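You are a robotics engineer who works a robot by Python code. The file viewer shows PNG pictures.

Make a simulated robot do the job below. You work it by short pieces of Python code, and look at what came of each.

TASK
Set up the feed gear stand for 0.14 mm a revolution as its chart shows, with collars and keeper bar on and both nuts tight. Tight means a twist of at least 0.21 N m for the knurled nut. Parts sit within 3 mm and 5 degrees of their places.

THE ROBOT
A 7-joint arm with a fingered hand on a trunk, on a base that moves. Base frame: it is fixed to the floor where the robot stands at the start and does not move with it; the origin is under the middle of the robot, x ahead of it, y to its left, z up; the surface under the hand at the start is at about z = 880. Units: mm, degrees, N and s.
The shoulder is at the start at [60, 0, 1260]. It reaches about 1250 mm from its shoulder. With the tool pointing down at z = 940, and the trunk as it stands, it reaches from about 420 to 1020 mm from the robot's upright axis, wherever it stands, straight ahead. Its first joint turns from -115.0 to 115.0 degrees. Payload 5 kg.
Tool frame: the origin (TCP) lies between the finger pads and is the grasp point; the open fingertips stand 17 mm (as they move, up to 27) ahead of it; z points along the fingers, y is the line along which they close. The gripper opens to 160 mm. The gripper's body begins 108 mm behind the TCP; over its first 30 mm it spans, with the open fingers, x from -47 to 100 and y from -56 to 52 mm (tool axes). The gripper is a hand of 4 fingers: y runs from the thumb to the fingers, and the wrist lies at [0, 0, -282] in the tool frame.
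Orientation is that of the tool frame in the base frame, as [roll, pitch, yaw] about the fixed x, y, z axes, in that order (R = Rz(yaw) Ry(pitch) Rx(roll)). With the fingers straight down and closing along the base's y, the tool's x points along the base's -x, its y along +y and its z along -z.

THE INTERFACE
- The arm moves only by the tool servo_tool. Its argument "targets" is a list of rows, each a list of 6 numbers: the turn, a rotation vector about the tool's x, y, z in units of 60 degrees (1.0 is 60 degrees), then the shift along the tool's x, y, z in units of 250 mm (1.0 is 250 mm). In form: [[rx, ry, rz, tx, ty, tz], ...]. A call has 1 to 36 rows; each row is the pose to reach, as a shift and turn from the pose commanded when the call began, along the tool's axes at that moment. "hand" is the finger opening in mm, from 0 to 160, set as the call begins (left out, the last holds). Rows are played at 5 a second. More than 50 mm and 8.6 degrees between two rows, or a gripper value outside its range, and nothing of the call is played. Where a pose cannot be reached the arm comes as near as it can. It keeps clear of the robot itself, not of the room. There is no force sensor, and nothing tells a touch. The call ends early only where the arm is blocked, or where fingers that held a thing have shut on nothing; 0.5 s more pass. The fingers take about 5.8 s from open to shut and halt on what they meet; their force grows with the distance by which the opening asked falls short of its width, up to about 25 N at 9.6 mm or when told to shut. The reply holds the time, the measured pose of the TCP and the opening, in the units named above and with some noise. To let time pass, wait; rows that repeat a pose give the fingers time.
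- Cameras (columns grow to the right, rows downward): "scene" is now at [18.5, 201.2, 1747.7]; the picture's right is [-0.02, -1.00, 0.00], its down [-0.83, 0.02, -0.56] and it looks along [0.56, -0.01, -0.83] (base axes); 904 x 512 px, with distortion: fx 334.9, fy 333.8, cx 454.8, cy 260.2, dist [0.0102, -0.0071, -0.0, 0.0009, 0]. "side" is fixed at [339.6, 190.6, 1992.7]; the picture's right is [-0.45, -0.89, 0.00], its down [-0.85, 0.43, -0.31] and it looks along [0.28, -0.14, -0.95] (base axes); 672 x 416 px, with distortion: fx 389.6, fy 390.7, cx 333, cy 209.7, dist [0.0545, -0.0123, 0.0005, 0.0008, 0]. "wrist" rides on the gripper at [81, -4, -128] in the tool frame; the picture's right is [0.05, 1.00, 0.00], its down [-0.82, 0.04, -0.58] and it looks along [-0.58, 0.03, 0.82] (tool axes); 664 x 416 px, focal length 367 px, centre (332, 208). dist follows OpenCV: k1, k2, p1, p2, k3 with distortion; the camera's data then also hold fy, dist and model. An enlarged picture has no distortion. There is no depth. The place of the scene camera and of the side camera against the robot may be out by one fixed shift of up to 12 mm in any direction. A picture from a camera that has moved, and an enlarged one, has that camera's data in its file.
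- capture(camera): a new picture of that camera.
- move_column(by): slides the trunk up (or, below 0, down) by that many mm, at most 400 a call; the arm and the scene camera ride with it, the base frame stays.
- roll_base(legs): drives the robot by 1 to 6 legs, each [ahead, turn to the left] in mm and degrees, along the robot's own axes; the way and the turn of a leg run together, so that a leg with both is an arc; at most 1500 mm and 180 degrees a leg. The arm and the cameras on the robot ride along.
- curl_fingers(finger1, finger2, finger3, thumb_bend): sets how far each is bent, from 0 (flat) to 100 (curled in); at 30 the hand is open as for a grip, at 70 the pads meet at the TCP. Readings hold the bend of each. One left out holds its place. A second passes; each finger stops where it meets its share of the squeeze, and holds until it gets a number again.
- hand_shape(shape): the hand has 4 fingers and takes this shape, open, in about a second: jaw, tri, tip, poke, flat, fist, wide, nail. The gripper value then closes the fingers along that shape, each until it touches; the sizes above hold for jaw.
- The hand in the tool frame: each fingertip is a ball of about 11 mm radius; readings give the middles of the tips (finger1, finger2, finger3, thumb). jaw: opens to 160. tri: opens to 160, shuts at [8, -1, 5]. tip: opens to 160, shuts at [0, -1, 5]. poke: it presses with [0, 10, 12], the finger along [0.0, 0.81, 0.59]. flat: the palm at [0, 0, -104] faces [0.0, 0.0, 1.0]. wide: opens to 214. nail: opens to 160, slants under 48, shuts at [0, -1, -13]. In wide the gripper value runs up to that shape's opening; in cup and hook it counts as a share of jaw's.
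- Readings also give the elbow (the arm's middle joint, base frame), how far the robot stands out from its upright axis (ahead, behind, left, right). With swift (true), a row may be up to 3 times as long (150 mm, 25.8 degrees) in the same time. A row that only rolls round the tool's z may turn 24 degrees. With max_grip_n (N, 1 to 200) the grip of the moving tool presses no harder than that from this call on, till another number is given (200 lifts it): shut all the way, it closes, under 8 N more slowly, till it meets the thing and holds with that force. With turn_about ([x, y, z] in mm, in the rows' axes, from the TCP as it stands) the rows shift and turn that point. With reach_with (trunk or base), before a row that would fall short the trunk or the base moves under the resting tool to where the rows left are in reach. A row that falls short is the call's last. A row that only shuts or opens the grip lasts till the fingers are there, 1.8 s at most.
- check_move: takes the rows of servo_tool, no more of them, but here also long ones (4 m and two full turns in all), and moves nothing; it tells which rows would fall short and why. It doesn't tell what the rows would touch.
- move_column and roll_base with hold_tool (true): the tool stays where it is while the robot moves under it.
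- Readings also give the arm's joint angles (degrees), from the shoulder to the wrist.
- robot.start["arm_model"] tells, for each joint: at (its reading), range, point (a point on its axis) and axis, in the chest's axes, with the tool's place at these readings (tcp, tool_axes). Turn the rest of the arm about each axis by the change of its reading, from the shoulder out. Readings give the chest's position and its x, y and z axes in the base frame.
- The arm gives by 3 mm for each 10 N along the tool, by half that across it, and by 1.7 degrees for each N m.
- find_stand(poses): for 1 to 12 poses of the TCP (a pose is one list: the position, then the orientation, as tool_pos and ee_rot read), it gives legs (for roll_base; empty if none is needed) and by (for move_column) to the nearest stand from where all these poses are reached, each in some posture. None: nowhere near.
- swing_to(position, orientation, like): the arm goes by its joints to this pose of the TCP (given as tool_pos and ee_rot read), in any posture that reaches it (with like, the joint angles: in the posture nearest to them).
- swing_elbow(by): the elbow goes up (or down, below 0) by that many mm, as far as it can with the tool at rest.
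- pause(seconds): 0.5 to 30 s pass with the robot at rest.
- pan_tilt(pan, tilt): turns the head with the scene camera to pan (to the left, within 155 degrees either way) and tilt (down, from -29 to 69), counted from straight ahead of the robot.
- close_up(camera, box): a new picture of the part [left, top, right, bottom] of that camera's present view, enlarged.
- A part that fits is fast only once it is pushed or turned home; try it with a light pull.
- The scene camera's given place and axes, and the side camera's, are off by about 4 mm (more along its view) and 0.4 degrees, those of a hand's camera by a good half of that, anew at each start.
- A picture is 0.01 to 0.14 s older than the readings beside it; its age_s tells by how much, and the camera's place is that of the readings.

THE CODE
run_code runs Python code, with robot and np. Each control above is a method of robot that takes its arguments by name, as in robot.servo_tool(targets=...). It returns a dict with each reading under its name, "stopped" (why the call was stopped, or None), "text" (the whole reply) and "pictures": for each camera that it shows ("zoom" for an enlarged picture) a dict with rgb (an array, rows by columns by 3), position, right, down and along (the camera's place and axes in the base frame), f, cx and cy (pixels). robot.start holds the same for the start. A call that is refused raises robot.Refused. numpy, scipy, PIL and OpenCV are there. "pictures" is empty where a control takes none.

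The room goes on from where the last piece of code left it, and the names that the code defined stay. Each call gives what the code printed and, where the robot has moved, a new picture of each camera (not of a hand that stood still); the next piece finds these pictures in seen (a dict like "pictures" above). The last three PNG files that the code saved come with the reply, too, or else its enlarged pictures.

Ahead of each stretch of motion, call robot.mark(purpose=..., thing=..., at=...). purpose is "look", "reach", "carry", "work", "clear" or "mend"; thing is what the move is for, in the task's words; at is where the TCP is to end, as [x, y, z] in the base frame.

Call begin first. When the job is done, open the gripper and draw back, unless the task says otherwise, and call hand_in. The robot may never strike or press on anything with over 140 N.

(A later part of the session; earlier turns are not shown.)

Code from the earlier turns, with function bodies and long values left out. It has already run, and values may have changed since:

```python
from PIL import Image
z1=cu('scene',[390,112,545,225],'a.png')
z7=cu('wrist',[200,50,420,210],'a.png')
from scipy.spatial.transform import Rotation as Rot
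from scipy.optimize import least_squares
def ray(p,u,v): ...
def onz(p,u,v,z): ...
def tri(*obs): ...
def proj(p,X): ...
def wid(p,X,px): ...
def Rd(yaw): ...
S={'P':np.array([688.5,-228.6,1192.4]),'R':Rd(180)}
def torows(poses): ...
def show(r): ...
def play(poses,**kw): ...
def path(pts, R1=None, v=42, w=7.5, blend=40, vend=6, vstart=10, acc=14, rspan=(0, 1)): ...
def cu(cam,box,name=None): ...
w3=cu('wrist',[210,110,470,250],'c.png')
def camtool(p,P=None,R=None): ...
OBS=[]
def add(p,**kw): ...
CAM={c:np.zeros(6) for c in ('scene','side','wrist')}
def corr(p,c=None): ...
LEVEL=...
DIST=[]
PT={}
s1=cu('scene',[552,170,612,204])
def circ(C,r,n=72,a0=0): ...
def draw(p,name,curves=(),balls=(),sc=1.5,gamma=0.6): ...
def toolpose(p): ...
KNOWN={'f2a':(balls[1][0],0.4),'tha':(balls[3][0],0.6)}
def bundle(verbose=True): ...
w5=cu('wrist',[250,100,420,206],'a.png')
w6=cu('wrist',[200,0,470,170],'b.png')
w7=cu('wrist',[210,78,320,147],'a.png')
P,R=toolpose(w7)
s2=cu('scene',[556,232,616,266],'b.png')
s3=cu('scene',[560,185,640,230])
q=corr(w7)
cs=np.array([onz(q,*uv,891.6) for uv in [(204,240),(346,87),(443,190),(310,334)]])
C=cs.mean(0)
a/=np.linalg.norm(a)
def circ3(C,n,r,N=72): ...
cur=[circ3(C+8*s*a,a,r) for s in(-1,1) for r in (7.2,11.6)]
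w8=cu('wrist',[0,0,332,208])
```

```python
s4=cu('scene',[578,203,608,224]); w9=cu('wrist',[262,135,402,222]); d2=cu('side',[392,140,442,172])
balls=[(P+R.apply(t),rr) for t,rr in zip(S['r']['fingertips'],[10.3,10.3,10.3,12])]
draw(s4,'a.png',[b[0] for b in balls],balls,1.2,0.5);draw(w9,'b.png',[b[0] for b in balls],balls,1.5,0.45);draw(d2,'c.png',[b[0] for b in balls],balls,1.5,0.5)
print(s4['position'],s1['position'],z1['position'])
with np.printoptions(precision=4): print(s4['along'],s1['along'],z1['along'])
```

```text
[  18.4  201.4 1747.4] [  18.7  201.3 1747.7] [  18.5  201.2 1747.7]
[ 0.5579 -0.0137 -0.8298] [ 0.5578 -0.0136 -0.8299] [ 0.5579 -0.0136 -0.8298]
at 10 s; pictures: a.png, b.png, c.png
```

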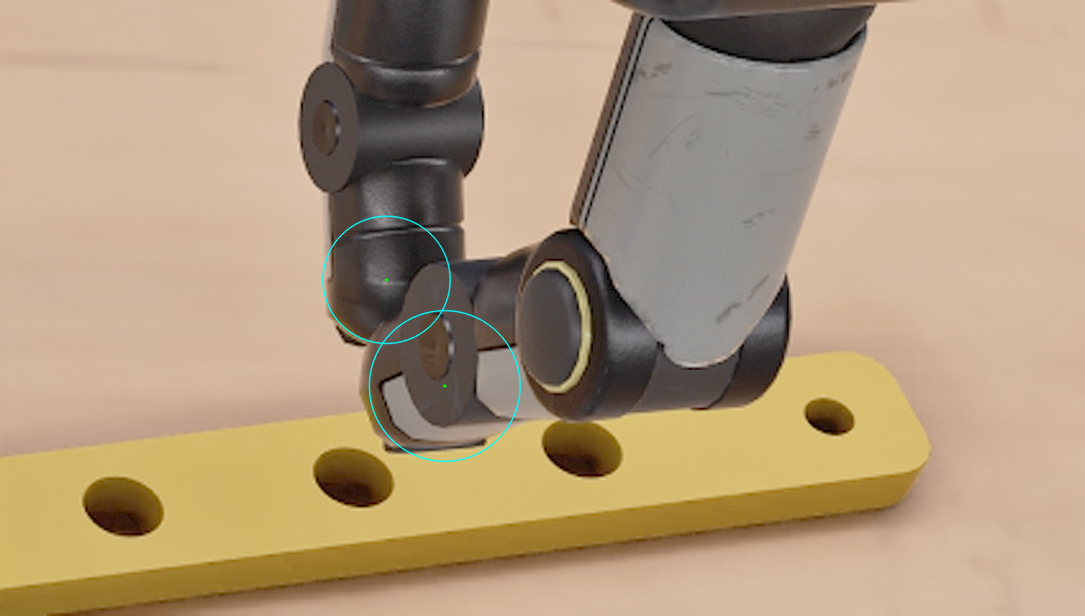

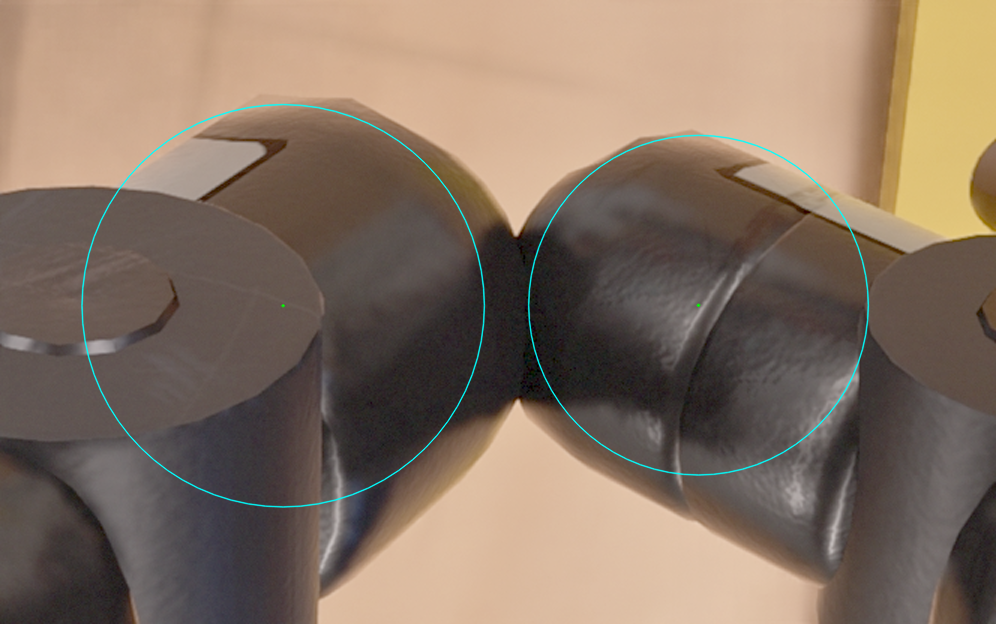

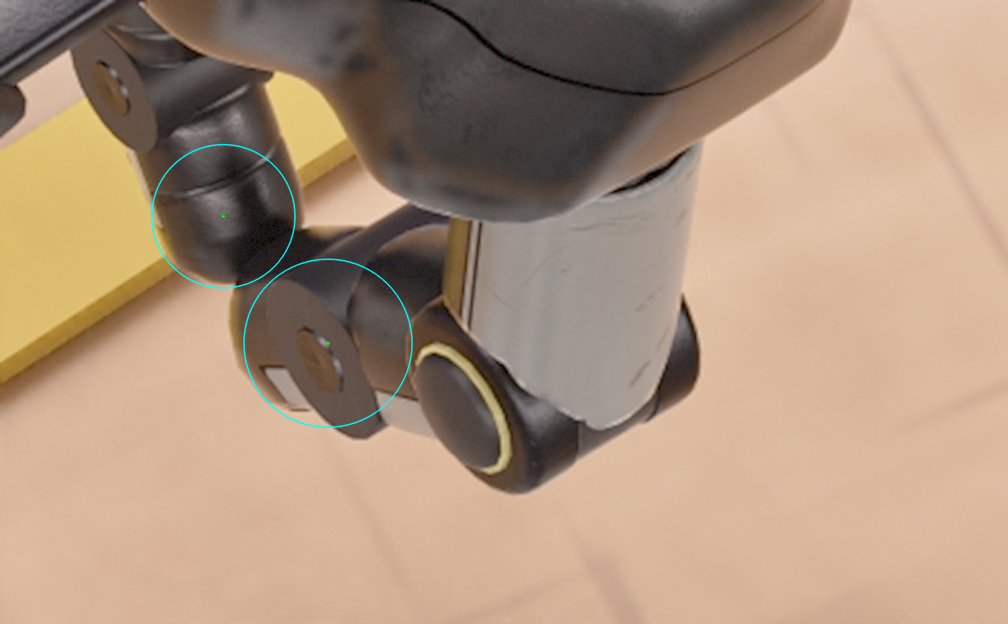

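```python
import inspect
add(w8,g20=np.array((513,373))/1.5,g24=np.array((398,55))/1.5,g26=np.array((25,276))/1.5,tFR=np.array((674,547))/1.5)
w6['position']=w8['position']; 
for k in('right','down','along'): w6[k]=w8[k]
add(w6,h1=(558,68),h2=(530,253),h3=(510,391))
SIG=[0.08,0.8]
def bundle(verbose=True):
    names=sorted({k for _,k,_ in OBS});cams=list(CAM)
    X0=[PT[n] if n in PT else tri(*[(corr(p),*uv) for p,k,uv in OBS if k==n])[0] for n in names]
    pics={id(p):p for p,_,_ in OBS}
    key=lambda p:tuple(p['position'])
    stops=list(dict.fromkeys(key(p) for p in pics.values() if p['cam']=='wrist'));n0=18+3*len(names)
    def f(x,out=False):
        C={c:x[6*i:6*i+6] for i,c in enumerate(cams)};X=dict(zip(names,x[18:n0].reshape(-1,3)));E=dict(zip(stops,x[n0:].reshape(-1,6)))
        Q={i:corr(p,C[p['cam']]+(E[key(p)] if p['cam']=='wrist' else 0)) for i,p in pics.items()}
        res=[];info=[]
        for p,k,uv in OBS:
            q=Q[id(p)];Xk=X[k]
            if k in KNOWN and p['cam']=='wrist':
                q0=corr(p,C['wrist']);res+=list((proj(q0,KNOWN[k][0])-uv)/q0['f']*155/0.5)
            e=(proj(q,Xk)-uv)/q['f']*((Xk-q['position'])@q['along'])
            res+=list(e/(0.2 if p['cam']=='wrist' else 0.3));info.append((p['cam'],k,e))
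        for c in cams:
            res+=list(C[c][:3]/(0.25 if c=='wrist' else 0.4))+list(C[c][3:]/(2.2 if c=='wrist' else 8))
        for e in E.values(): res+=list(e[:3]/SIG[0])+list(e[3:]/SIG[1])
        for g in LEVEL:
            zz=np.array([X[n][2] for n in g]);res+=list((zz-zz.mean())/0.1)
        for a,b,d in DIST: res.append((np.linalg.norm(X[a]-X[b])-d)/0.05)
        for k,(K,s) in KNOWN.items(): res+=list((X[k]-K)/1.0)
        return (C,X,E,info) if out else np.array(res)
    s=least_squares(f,np.r_[np.concatenate([CAM[c] for c in cams]),np.ravel(X0),np.zeros(6*len(stops))])
    C,X,E,info=f(s.x,True);CAM.update(C);PT.update(X);S['E']=E
    sd=np.sqrt(np.diag(np.linalg.inv(s.jac.T@s.jac)))
    print('cost',s.cost,len(s.fun)-len(s.x))
    for i,c in enumerate(cams): print(c,C[c],sd[6*i:6*i+6])
    for k,e in E.items(): print('stop',np.array(k),e)
    for i,n in enumerate(names):
        if verbose is True or (verbose and n in verbose): print(n,X[n],sd[18+3*i:21+3*i])
    for c,k,e in info:
        if np.linalg.norm(e)>0.55: print('  res',c,k,e)
_corr=corr
def corr(p,c=None):
    if c is None:
        c=CAM[p['cam']]+(S['E'].get(tuple(p['position']),0) if p['cam']=='wrist' else 0)
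    return _corr(p,c)
bundle()
```

```text
cost 22.143385777548964 96
scene [ 0.53  0.3   0.07  0.86 -0.47  4.44] [0.11 0.11 0.13 2.55 2.3  2.21]
side [-0.01  0.03 -0.18 -1.28 -1.24 -3.14] [0.15 0.13 0.15 2.92 3.3  2.2 ]
wrist [-0.11 -0.1  -0.03 -2.75  2.12 -1.53] [0.13 0.13 0.14 0.52 0.5  0.83]
stop [ 607.1 -232.3 1320.3] [ 0.01 -0.01 -0.04 -0.23 -0.19 -0.99]
stop [ 860.7 -169.5 1084.2] [ 0.02  0.01  0.02 -0.21 -0.41  0.42]
stop [ 674.1 -128.7 1137.5] [-0.04  0.01  0.02  1.06  0.51 -0.37]
IN [527.   227.26 949.4 ] [1.52 1.15 1.08]
MID [524.56 183.53 949.39] [1.42 1.16 1.08]
OUT [521.84 139.42 949.4 ] [1.33 1.16 1.08]
boltFL [569.5  294.11 901.91] [1.64 1.26 1.06]
boltFR [555.51  68.58 901.91] [1.14 1.   1.06]
boltNL [493.87 298.88 901.9 ] [1.66 1.37 1.06]
boltNR [480.07  73.37 901.9 ] [1.18 1.14 1.06]
col [ 881.84 -252.49  895.5 ] [0.56 0.57 0.81]
col1 [464.24 448.84 895.5 ] [2.   1.67 0.82]
f2a [ 912.61 -242.18  950.02] [0.59 0.59 0.72]
g16 [572.63 -73.85 907.88] [0.85 0.86 0.89]
g18 [ 464.46 -168.13  907.89] [0.84 1.06 0.89]
g20 [ 580.04 -240.56  907.87] [0.65 0.81 0.88]
g24 [ 565.25 -178.35  907.91] [0.69 0.83 0.88]
g26 [ 480.08 -233.46  907.87] [0.79 1.01 0.89]
g28 [485.83 -90.48 907.89] [0.89 1.02 0.89]
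h1 [ 736.95 -160.92  889.6 ] [0.58 0.57 0.75]
h2 [ 743.14 -208.38  889.61] [0.55 0.55 0.75]
h3 [ 749.12 -252.05  889.6 ] [0.54 0.55 0.75]
h4 [ 755.04 -295.57  889.62] [0.56 0.54 0.75]
h5 [ 761.36 -343.22  889.6 ] [0.62 0.59 0.75]
nut1 [509.81 524.54 895.48] [2.21 1.77 1.42]
nut2 [817.21 478.06 895.48] [2.22 1.46 1.42]
postL [530.41 275.51 954.12] [1.64 1.27 1.18]
postR [519.35  91.65 954.12] [1.25 1.08 1.18]
tFL [627.81 -15.1  893.64] [0.93 0.81 0.91]
tFR [ 611.08 -290.41  893.63] [0.63 0.79 0.91]
tNL [438.24  -3.48 893.65] [1.06 1.16 0.91]
tNR [ 421.31 -278.73  893.65] [0.87 1.2  0.91]
tha [ 840.97 -255.44  950.91] [0.5  0.53 0.67]
at 10 s; pictures: none, as the robot has not moved
```

```python
q=corr(w7)
cs=np.array([onz(q,*uv,891.6) for uv in [(204,240),(346,87),(443,190),(310,334)]]);C=cs.mean(0);print(C,onz(q,234,0,890.5),onz(q,201,415,890.5))
E=Rot.from_euler('z',-3.6,degrees=True)
def Rt(yaw,th): return Rd(yaw)*Rot.from_euler('y',th,degrees=True)
Rg=Rt(-20.6,-22); g=39
F=C+E.apply([-1.2,-29.5,0]);F[2]=892.5
Pg=F-Rg.apply([0,g/2+10,6]);print(Pg)
S['P']=np.array([686.4,-208.9,1008.3]);S['R']=Rot.from_euler('xyz',[179.9,-0.13,95.4],degrees=True)
ps=path([Pg+[0,0,32]],Rg)
print(len(ps),robot.check_move(targets=torows(ps))['text'])
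robot.mark(purpose='mend',thing='collar',at=[round(float(x)) for x in Pg])
r=play(ps,hand=g)
w10=cu('wrist',[222,70,442,208])
P,R=toolpose(w10);print(P,R.as_euler('xyz',degrees=True))
def tipsW(P,R): return [(P+R.apply(t),rr) for t,rr in zip(S['r']['fingertips'],[11,11,11,13])]
edge=np.linspace(onz(q,234,0,890.5),onz(q,201,415,890.5),40)
cur=[circ3(C+7.6*s*a,a,r) for s in(-1,1) for r in (7.2,11.75)]+[edge]
draw(w10,'a.png',cur,tipsW(P,R))
```

```text
[ 638.95 -230.54  891.6 ] [ 627.84 -207.71  890.5 ] [ 624.65 -259.01  890.5 ]
[ 648.39 -233.09  898.06]
16 every row is in reach
fingertips at the last pose, as now bent (base frame): [[636.0, -361.0, 933.0], [643.0, -239.0, 923.0], [584.0, -341.0, 954.0], [651.0, -221.0, 925.0]]
cmd [ 648.39 -233.09  930.06] [180.   22.  -20.6]
t 14.0 pos [649.0, -232.7, 928.2] rot [-180.0, 21.9, -20.6] gap 38.8 stopped None
  tips [[29.5, 125.6, -14.8], [0.1, 29.2, 7.1], [-30.1, 122.0, -12.7], [0.6, -32.5, 4.2]] j [-2.3, 59.2, -36.4, 89.6, 32.3, 66.0, 65.1]
[ 650.02 -232.49  928.94] [-179.95   21.98  -20.78]
at 14 s; pictures: scene, wrist, side, a.png
```

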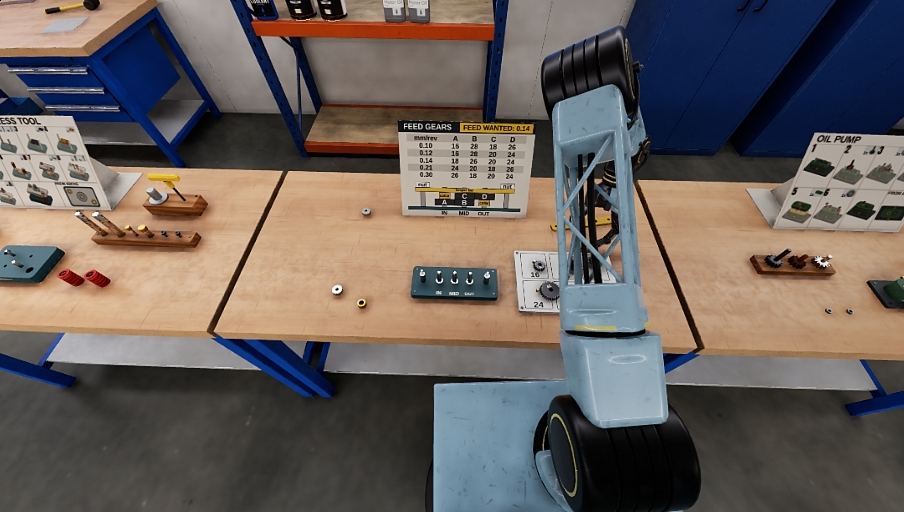

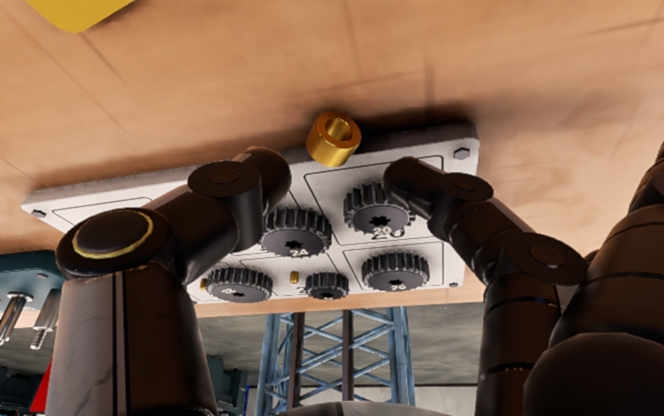

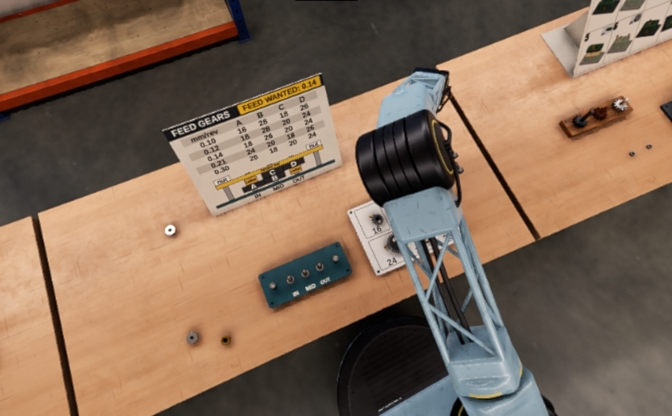

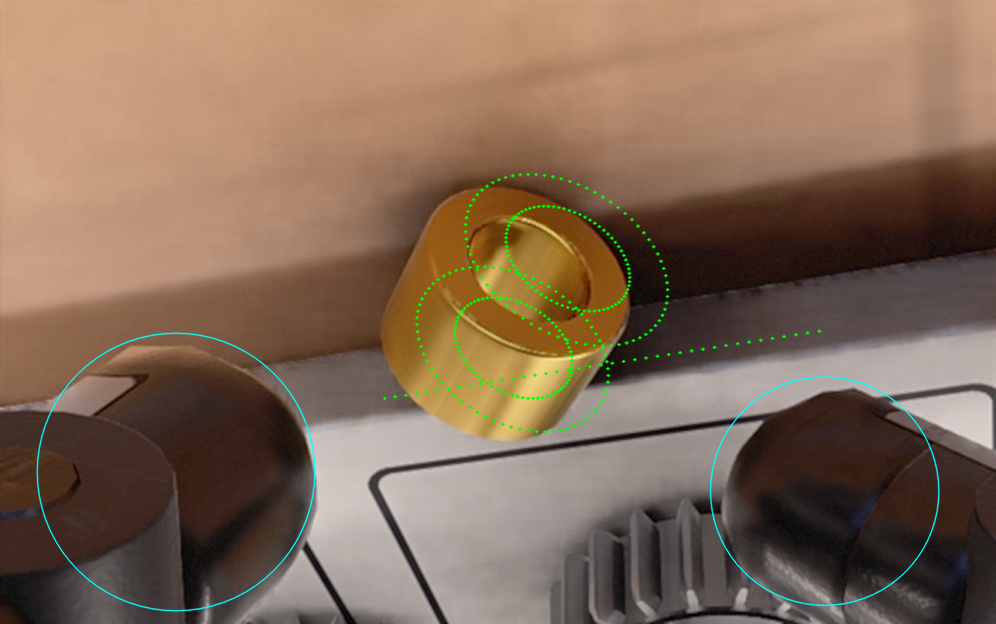

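```python
w11=cu('wrist',[320,130,490,236]);w12=cu('wrist',[200,190,440,340]);w13=cu('wrist',[0,190,240,350])
ks=['g16','g18','g20','g24','g26','g28','tFR','tFL','tNR','tNL','postR','OUT','boltNR']
for w,n in((w11,'a.png'),(w12,'b.png'),(w13,'c.png')):
    draw(w,n,[PT[k] for k in ks]); print({k:(proj(corr(w),PT[k])*1.5).round().tolist() for k in ks})
```

```text
{'g16': [-920.0, 748.0], 'g18': [64.0, 970.0], 'g20': [386.0, 532.0], 'g24': [-126.0, 672.0], 'g26': [474.0, 893.0], 'g28': [-454.0, 967.0], 'tFR': [875.0, 137.0], 'tFL': [-1628.0, 497.0], 'tNR': [812.0, 914.0], 'tNL': [-725.0, 1017.0], 'postR': [-1653.0, 1286.0], 'OUT': [-1872.0, 1265.0], 'boltNR': [-1239.0, 1023.0]}
{'g16': [-154.0, 281.0], 'g18': [543.0, 438.0], 'g20': [772.0, 128.0], 'g24': [409.0, 227.0], 'g26': [834.0, 383.0], 'g28': [176.0, 436.0], 'tFR': [1118.0, -152.0], 'tFL': [-655.0, 103.0], 'tNR': [1073.0, 398.0], 'tNL': [-15.0, 471.0], 'postR': [-673.0, 662.0], 'OUT': [-828.0, 647.0], 'boltNR': [-380.0, 475.0]}
{'g16': [635.0, 263.0], 'g18': [1291.0, 411.0], 'g20': [1505.0, 120.0], 'g24': [1164.0, 213.0], 'g26': [1564.0, 359.0], 'g28': [946.0, 409.0], 'tFR': [1830.0, -144.0], 'tFL': [164.0, 96.0], 'tNR': [1788.0, 373.0], 'tNL': [766.0, 442.0], 'postR': [148.0, 621.0], 'OUT': [2.0, 607.0], 'boltNR': [423.0, 446.0]}
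at 14 s; pictures: a.png, b.png, c.png
```

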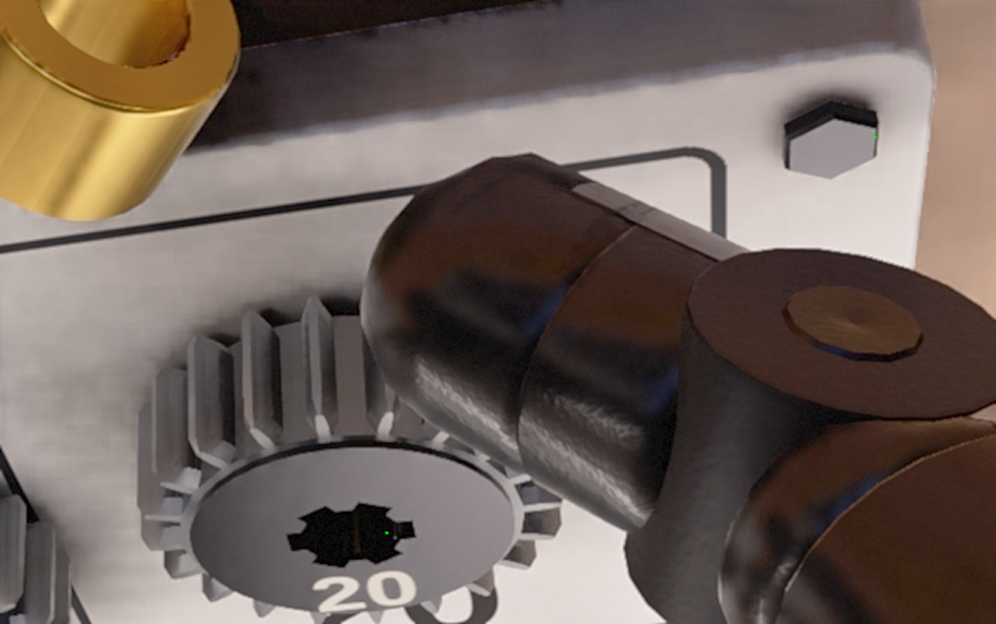

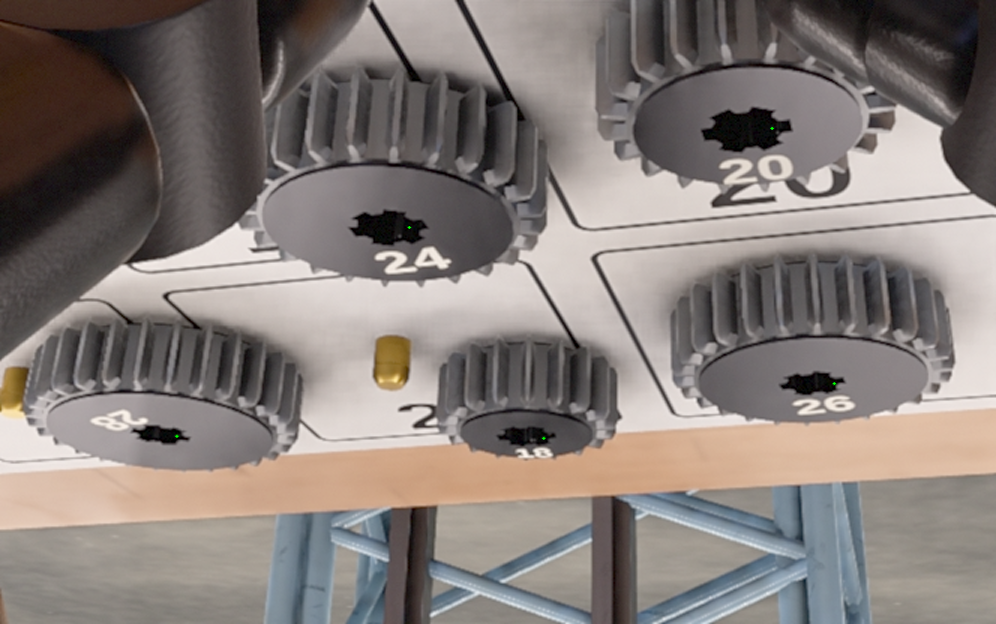

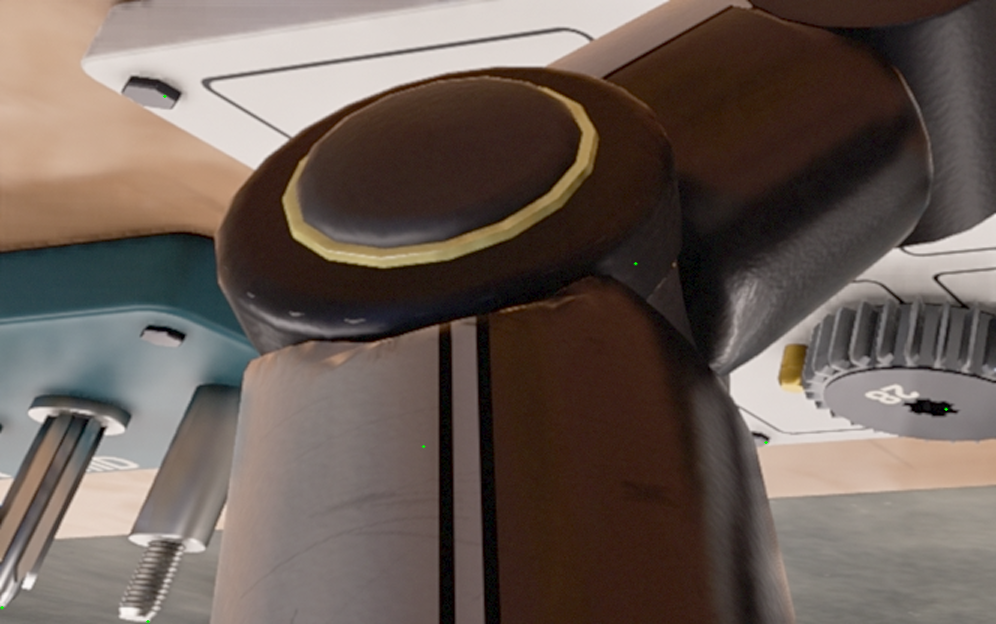

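```python
A=lambda u,v:np.array((u,v))/1.5
add(w11,g20=A(351,535),tFR=A(831,147));add(w12,g24=A(388,228),g26=A(813,383),g18=A(526,436),g28=A(160,435));add(w13,tFL=A(149,96),boltFR=A(161,338),postR=A(133,615),tNL=A(756,440))
SIG[:]=[0.1,1.2]
bundle(['g20','g18','OUT','tFR','col','h3'])
def truepose(p):
    # tool pose in the fitted world, from the camera's fitted pose
    q=corr(p);q0=_corr(p,CAM['wrist']);P,R=toolpose(p)
    M=np.array([q['right'],q['down'],q['along']]).T;M0=np.array([q0['right'],q0['down'],q0['along']]).T
    D=Rot.from_matrix(M@M0.T);return q['position']+D.apply(P-q0['position']),D*R
for w in (z7,w3,w8,w10):
    P,R=truepose(w);print(P,R.as_euler('xyz',degrees=True),toolpose(w)[0])
q=corr(w7)
cs=np.array([onz(q,*uv,891.6) for uv in [(204,240),(346,87),(443,190),(310,334)]]);C=cs.mean(0);print(C)
edge=np.linspace(onz(q,234,0,890.5),onz(q,201,415,890.5),40)
cur=[circ3(C+7.6*s*a,a,r) for s in(-1,1) for r in (7.2,11.75)]+[edge,edge-[0,0,10.5]]
draw(w10,'a.png',cur,tipsW(P,R))
```

```text
cost 30.610683182930664 116
scene [ 0.48  0.35  0.15 -0.8  -2.29  4.6 ] [0.09 0.1  0.12 2.34 2.01 2.16]
side [-0.1   0.08 -0.08 -3.1  -3.26 -3.3 ] [0.12 0.12 0.14 2.66 2.66 2.18]
wrist [-0.19 -0.12  0.   -2.54  1.88 -1.89] [0.09 0.12 0.11 0.47 0.42 0.73]
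stop [ 607.1 -232.3 1320.3] [ 0.02  0.01 -0.02 -0.01 -0.26 -1.09]
stop [ 860.7 -169.5 1084.2] [ 0.04  0.01  0.04 -0.28 -0.56  0.38]
stop [ 674.1 -128.7 1137.5] [-0.02 -0.03  0.05  1.2   0.11 -0.74]
stop [ 766.6 -273.1 1017.5] [-0.04  0.06 -0.06  2.17 -0.12 -0.98]
OUT [522.82 140.31 949.59] [1.23 1.11 0.99]
col [ 881.84 -252.08  895.8 ] [0.58 0.59 0.79]
g18 [ 464.79 -167.11  908.36] [0.81 0.94 0.78]
g20 [ 580.13 -239.66  908.34] [0.64 0.72 0.77]
h3 [ 749.17 -251.52  889.82] [0.55 0.54 0.73]
tFR [ 610.98 -289.53  894.12] [0.63 0.69 0.78]
  res side tNL [ 0.54 -0.14]
[ 687.69 -228.85 1192.82] [ 180.      0.06 -180.  ] [ 688.59 -228.83 1192.12]
[ 877.9  -248.33  954.99] [179.98  -0.2  100.  ] [ 878.22 -248.6   955.68]
[ 686.43 -208.48 1009.68] [179.93  -0.14  95.36] [ 685.36 -208.93 1008.97]
[ 650.08 -234.97  929.42] [-179.94   22.02  -20.69] [ 650.02 -232.49  928.94]
[ 638.93 -229.93  891.6 ]
at 14 s; pictures: a.png
```

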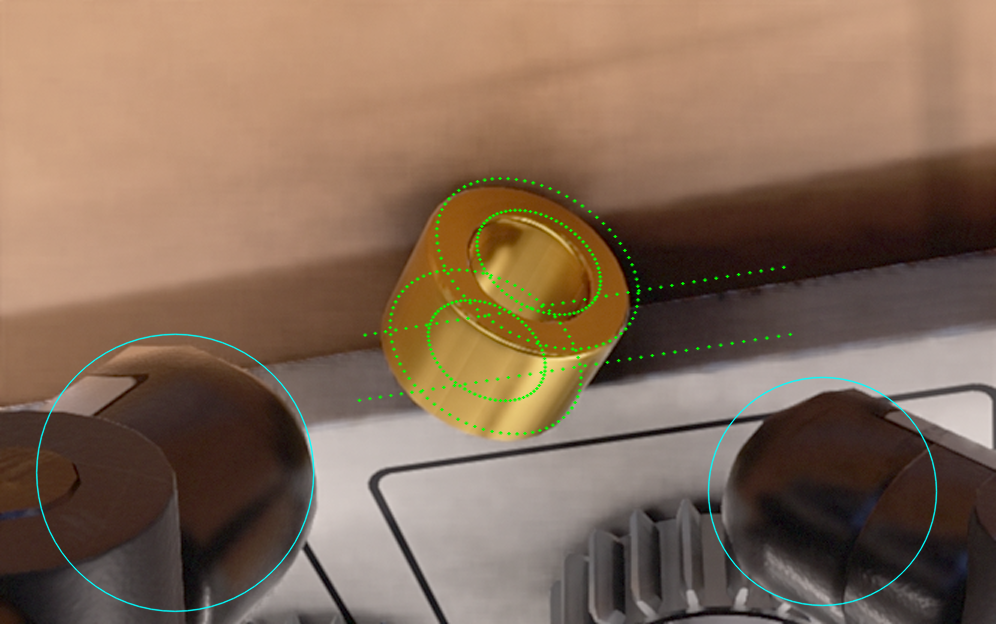

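```python
C=np.array([638.6,-229.3,892.6])
S['P']=P.copy()
F=C+E.apply([-1.2,-29.0,0])
Pg=F-Rg.apply([0,g/2+10,6]);Pg[2]=899.0;print(Pg)
r=play(path([Pg+[0,0,14],Pg],v=14,blend=8,vend=3,vstart=5))
r=play([(S['P'],S['R'])],hand=0,max_grip_n=4)
w14=cu('wrist',[232,100,432,225])
P,R=toolpose(w14);print(P,R.as_euler('xyz',degrees=True))
S['E'][tuple(w14['position'])]=S['E'][tuple(w10['position'])]
cur=[circ3(C+7.6*s*a,a,r) for s in(-1,1) for r in (7.2,11.75)]
draw(w14,'a.png',cur,tipsW(*truepose(w14)))
```

```text
[ 648.06 -231.34  899.  ]
cmd [ 648.06 -231.34  899.  ] [180.   22.  -20.6]
t 15.0 pos [647.2, -229.4, 899.7] rot [-179.6, 22.1, -20.6] gap 38.9 stopped None
  tips [[29.5, 125.6, -14.8], [0.4, 30.3, 6.3], [-30.1, 122.0, -12.7], [0.6, -32.5, 4.2]] j [-1.9, 61.2, -35.2, 89.6, 33.3, 63.9, 64.8]
cmd [ 648.06 -231.34  899.  ] [180.   22.  -20.6]
t 16.5 pos [647.5, -229.0, 900.4] rot [-179.6, 22.0, -20.4] gap 21.1 stopped None
  tips [[29.9, 115.9, -8.4], [0.1, 18.7, 6.3], [-29.8, 114.7, -6.2], [-0.9, -24.6, 3.9]] j [-1.9, 61.2, -35.1, 89.7, 33.3, 63.9, 64.7]
[ 646.65 -227.44  899.23] [-179.68   21.98  -20.53]
at 17 s; pictures: scene, wrist, side, a.png
```

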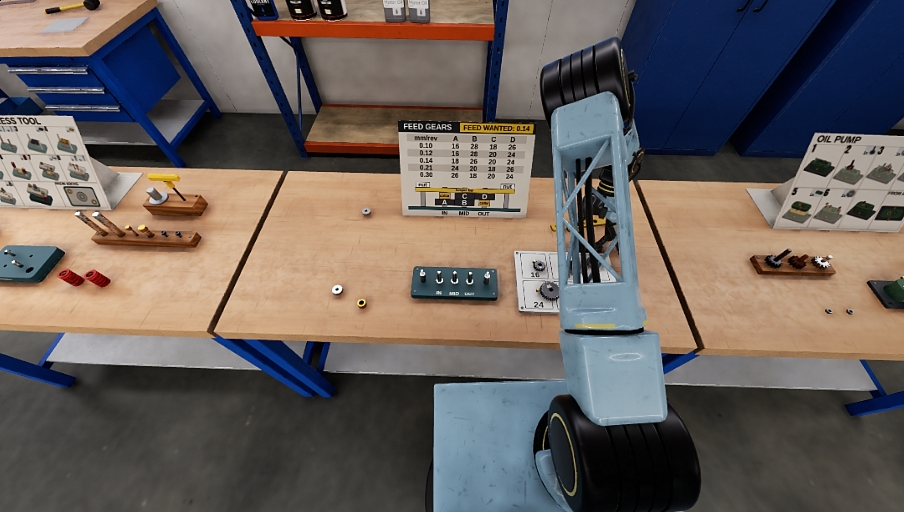

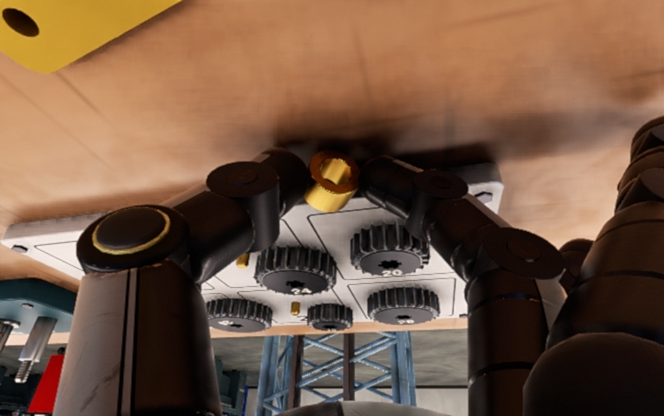

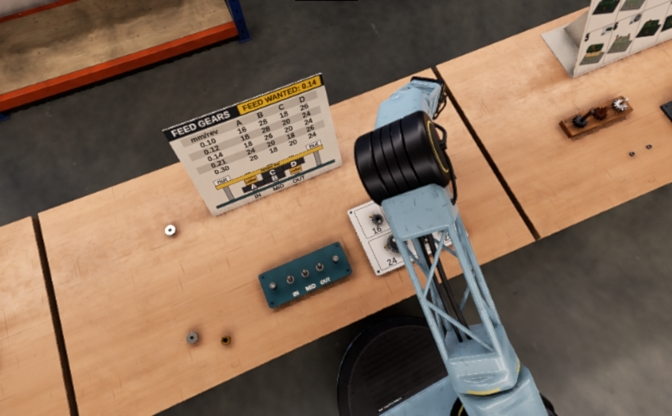

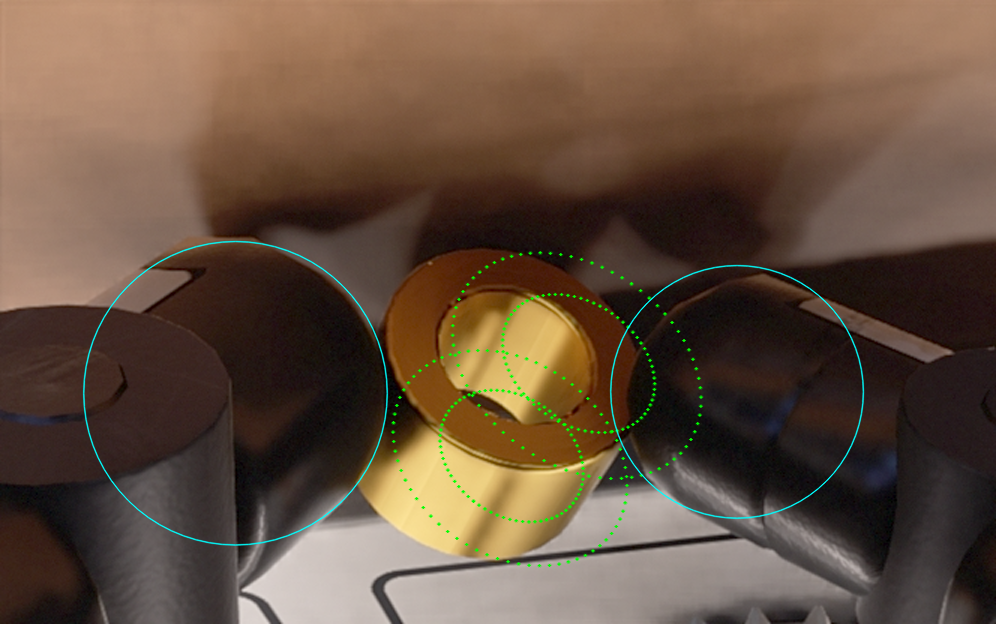

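```python
pc=np.array([0,-2,5.0])
c0=S['P']+S['R'].apply(pc);print(c0)
c1=c0+np.array([42,0,4.0])
ps=[];n=12
for i in range(1,n+1):
    t=i/n;s=t*t*(3-2*t)
    R=Rt(-20.6,-22+52*s);c=c0+(c1-c0)*s+np.array([0,0,6*np.sin(np.pi*t)])
    ps.append((c-R.apply(pc),R))
robot.mark(purpose='mend',thing='collar',at=[round(float(x)) for x in ps[-1][0]])
r=play(ps)
w15=cu('wrist',[232,100,432,225],'a.png')
P,R=toolpose(w15);print(P,R.as_euler('xyz',degrees=True))
```

```text
[ 647.02 -228.81  894.36]
cmd [ 685.97 -229.81  902.69] [180.  -30.  -20.6]
t 20.0 pos [685.9, -226.9, 905.3] rot [180.0, -30.1, -20.8] gap 19.3 stopped None
  tips [[30.1, 106.3, -1.0], [-0.2, 20.1, 6.1], [-30.7, 107.8, -2.4], [0.9, -23.7, 3.5]] j [44.6, 48.7, 29.0, 122.9, 42.3, -25.2, 36.5]
[ 685.35 -226.91  903.75] [-179.93  -29.91  -20.97]
at 20 s; pictures: scene, wrist, side, a.png
```

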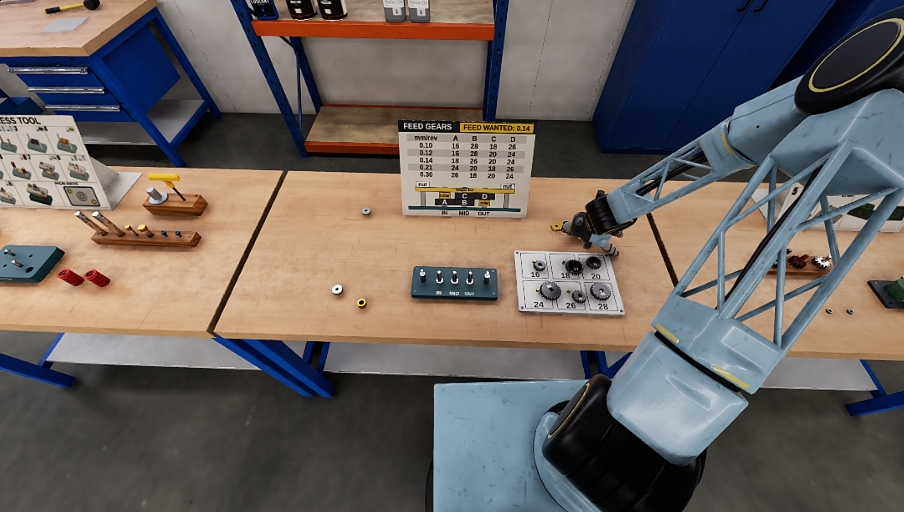

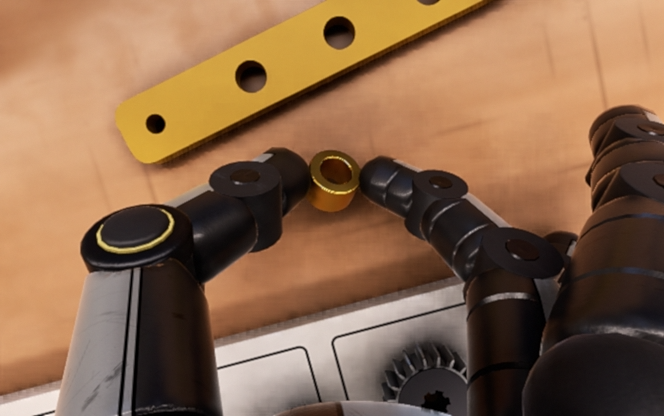

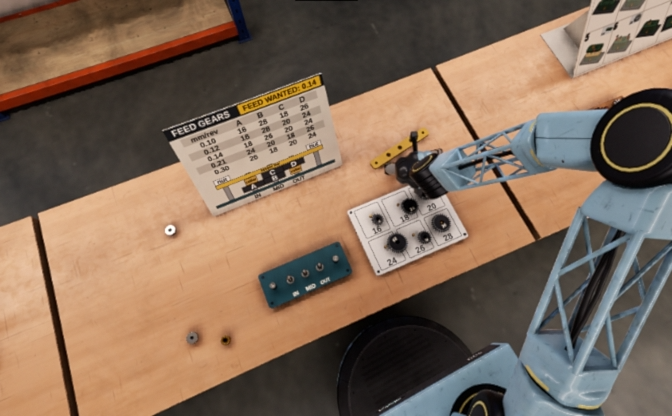

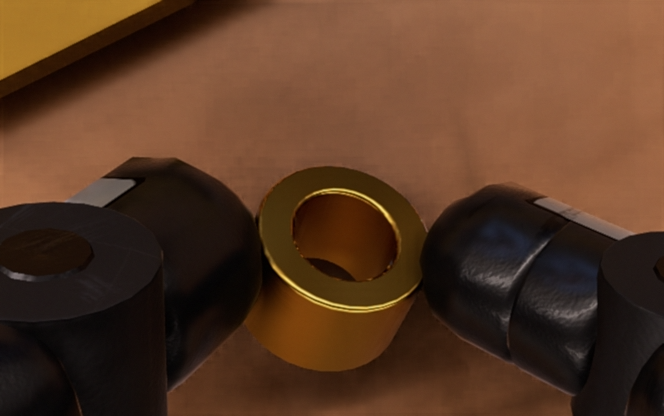

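```python
hold=[(S['P']-[0,0,1.0],S['R'])]
r=play(hold,hand=42)
ps=path([S['P']+[0,0,25],[680,-228,960]],Rd(86.5),rspan=(0.2,1),v=14)
print(len(ps),robot.check_move(targets=torows(ps))['text'])
r=play(ps,hand=60)
```

```text
cmd [ 685.97 -229.81  901.69] [180.  -30.  -20.6]
t 20.7 pos [685.5, -227.0, 903.4] rot [-180.0, -29.9, -20.8] gap 21.9 stopped None
  tips [[29.7, 106.0, -0.8], [-0.7, 20.0, 7.1], [-30.8, 108.2, -1.9], [-0.2, -25.0, 3.9]] j [44.5, 48.9, 29.0, 122.8, 42.2, -25.2, 36.5]
16 every row is in reach
fingertips at the last pose, as now bent (base frame): [[786.0, -202.0, 962.0], [701.0, -227.0, 954.0], [788.0, -263.0, 965.0], [653.0, -224.0, 957.0]]
cmd [ 680. -228.  960.] [180.    0.   86.5]
t 24.8 pos [679.1, -225.1, 960.7] rot [179.7, -0.1, 86.6] gap 58.8 stopped None
  tips [[30.2, 122.5, -12.7], [-0.9, 40.0, 7.1], [-30.5, 122.3, -10.9], [0.1, -42.8, 4.4]] j [21.1, 41.9, 1.3, 104.3, -1.2, 33.6, -15.8]
at 25 s; pictures: scene, wrist, side
```

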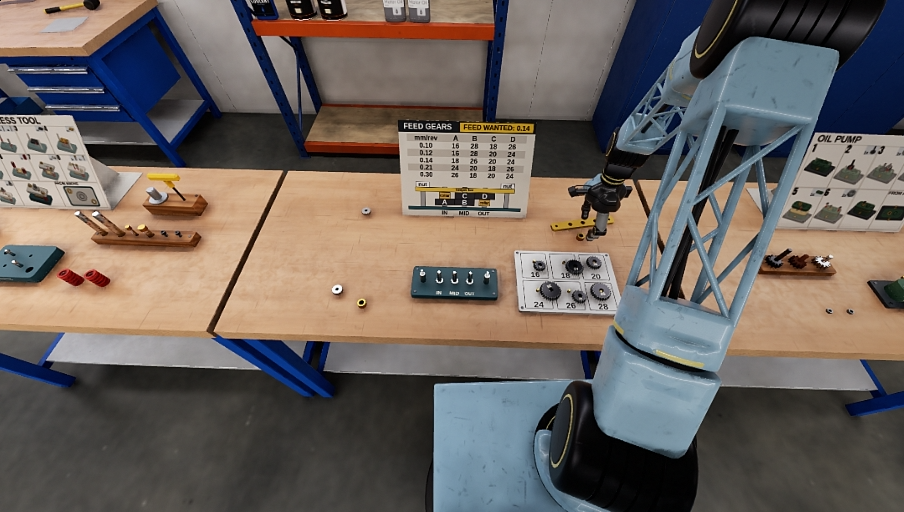

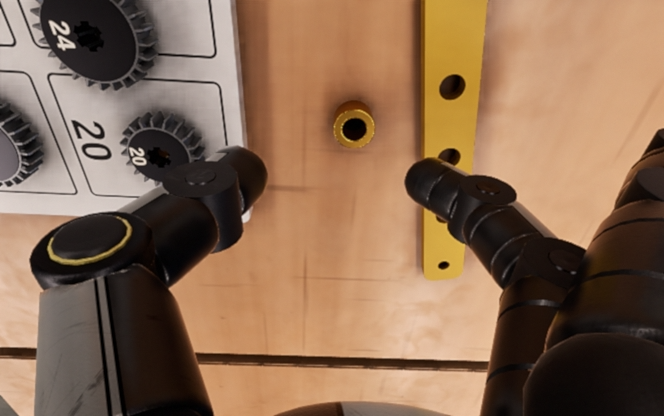

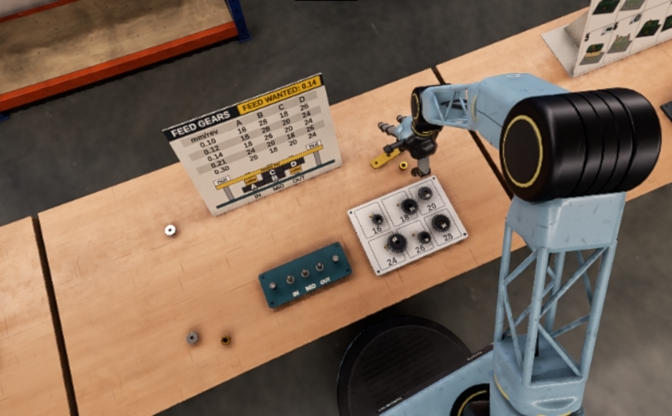

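```python
w16=cu('wrist',[299,92,409,161]);w17=cu('wrist',[20,0,320,188]);w18=cu('wrist',[300,60,660,285])
for w,n in((w17,'b.png'),(w18,'c.png')):
    draw(w,n,[PT[k] for k in ['g24','g20','h2','h3','h5']])
draw(w16,'a.png')
print(toolpose(w16)[0])
```

```text
[ 678.82 -226.66  960.43]
at 25 s; pictures: b.png, c.png, a.png
```

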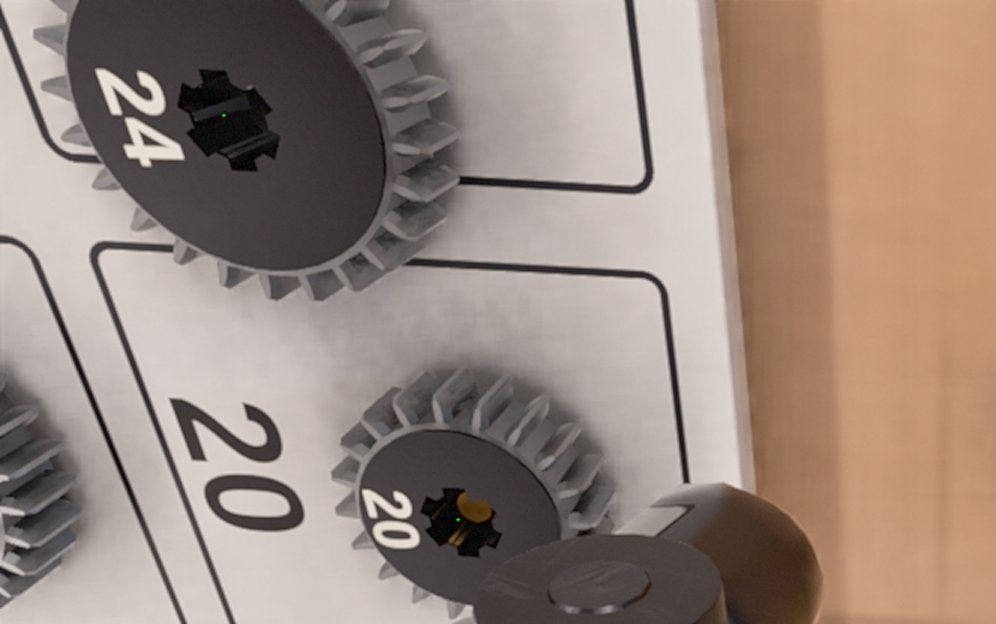

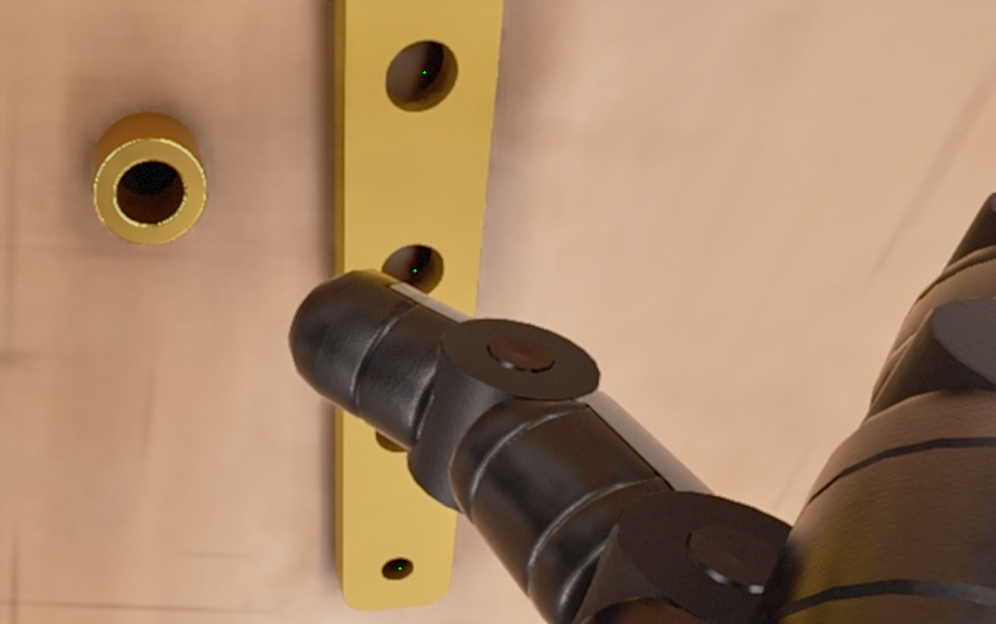

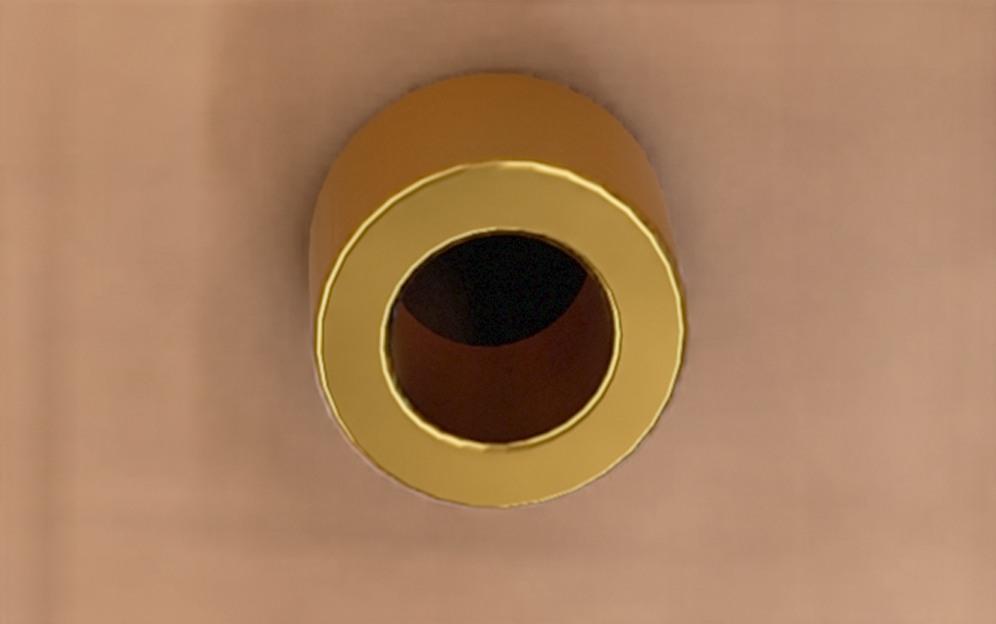

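```python
add(w17,g24=A(229,120),g20=A(461,522));add(w18,h2=A(422,76),h5=A(397.5,569))
bundle(['g20','g18','OUT','col','h3'])
P,R=truepose(w16);print(P,R.as_euler('xyz',degrees=True))
Cc=onz(corr(w16),*A(501,338.5),PT['col'][2]);print(Cc)
S['P']=P.copy()
Pg=Cc-Rd(86.5).apply([0,-0.6,0]);Pg[2]=897.3
robot.mark(purpose='reach',thing='collar',at=[round(float(x)) for x in Pg])
r=play(path([Pg+[0,0,25],Pg],v=18,blend=15,vend=3,vstart=6),hand=34)
w19=cu('wrist',[250,130,420,236])
def relcopy(w,w0): S['E'][tuple(w['position'])]=S['E'].get(tuple(w0['position']),np.zeros(6))
relcopy(w19,w16);print(truepose(w19)[0])
def collar(T,h=15.5): return [circ(T,11.6),circ(T-[0,0,h],11.6),circ(T,7.1),circ(T-[0,0,h],7.1)]
draw(w19,'a.png',collar(Cc)+[b[0] for b in tipsW(*truepose(w19))],tipsW(*truepose(w19)))
```

```text
cost 31.18789198365443 124
scene [ 0.48  0.34  0.14 -0.58 -2.27  4.6 ] [0.09 0.1  0.12 2.26 1.98 2.11]
side [-0.11  0.08 -0.09 -2.98 -3.46 -3.25] [0.12 0.12 0.13 2.63 2.61 2.14]
wrist [-0.19 -0.11 -0.01 -2.58  1.86 -2.06] [0.09 0.12 0.11 0.46 0.42 0.71]
stop [ 607.1 -232.3 1320.3] [ 0.02  0.01 -0.   -0.09 -0.28 -0.98]
stop [ 860.7 -169.5 1084.2] [ 0.04  0.01  0.04 -0.3  -0.5   0.48]
stop [ 674.1 -128.7 1137.5] [-0.03 -0.03  0.05  1.2   0.13 -0.41]
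stop [ 766.6 -273.1 1017.5] [-0.04  0.06 -0.05  2.28 -0.21 -0.88]
stop [ 679.5 -145.4 1088.8] [ 0.01  0.02 -0.03 -0.01 -0.23 -0.8 ]
OUT [522.81 140.17 949.52] [1.18 1.06 0.98]
col [ 881.84 -252.15  895.77] [0.56 0.58 0.78]
g18 [ 464.82 -167.28  908.28] [0.77 0.88 0.75]
g20 [ 580.19 -239.82  908.27] [0.59 0.67 0.75]
h3 [ 749.13 -251.59  889.86] [0.52 0.51 0.7 ]
  res side tNL [ 0.55 -0.15]
[ 678.86 -225.98  960.94] [179.71  -0.07  86.63]
[ 689.67 -229.59  895.77]
cmd [ 690.27 -229.62  897.3 ] [180.    0.   86.5]
t 26.3 pos [690.9, -231.1, 898.5] rot [179.8, -0.1, 86.6] gap 35.7 stopped None
  tips [[29.4, 118.4, -8.8], [-0.4, 27.9, 5.7], [-30.0, 118.7, -9.2], [-0.7, -30.2, 3.9]] j [21.0, 48.4, 1.1, 101.5, -1.2, 29.9, -15.8]
[ 689.74 -230.85  900.06]
at 26 s; pictures: scene, wrist, side, a.png
```

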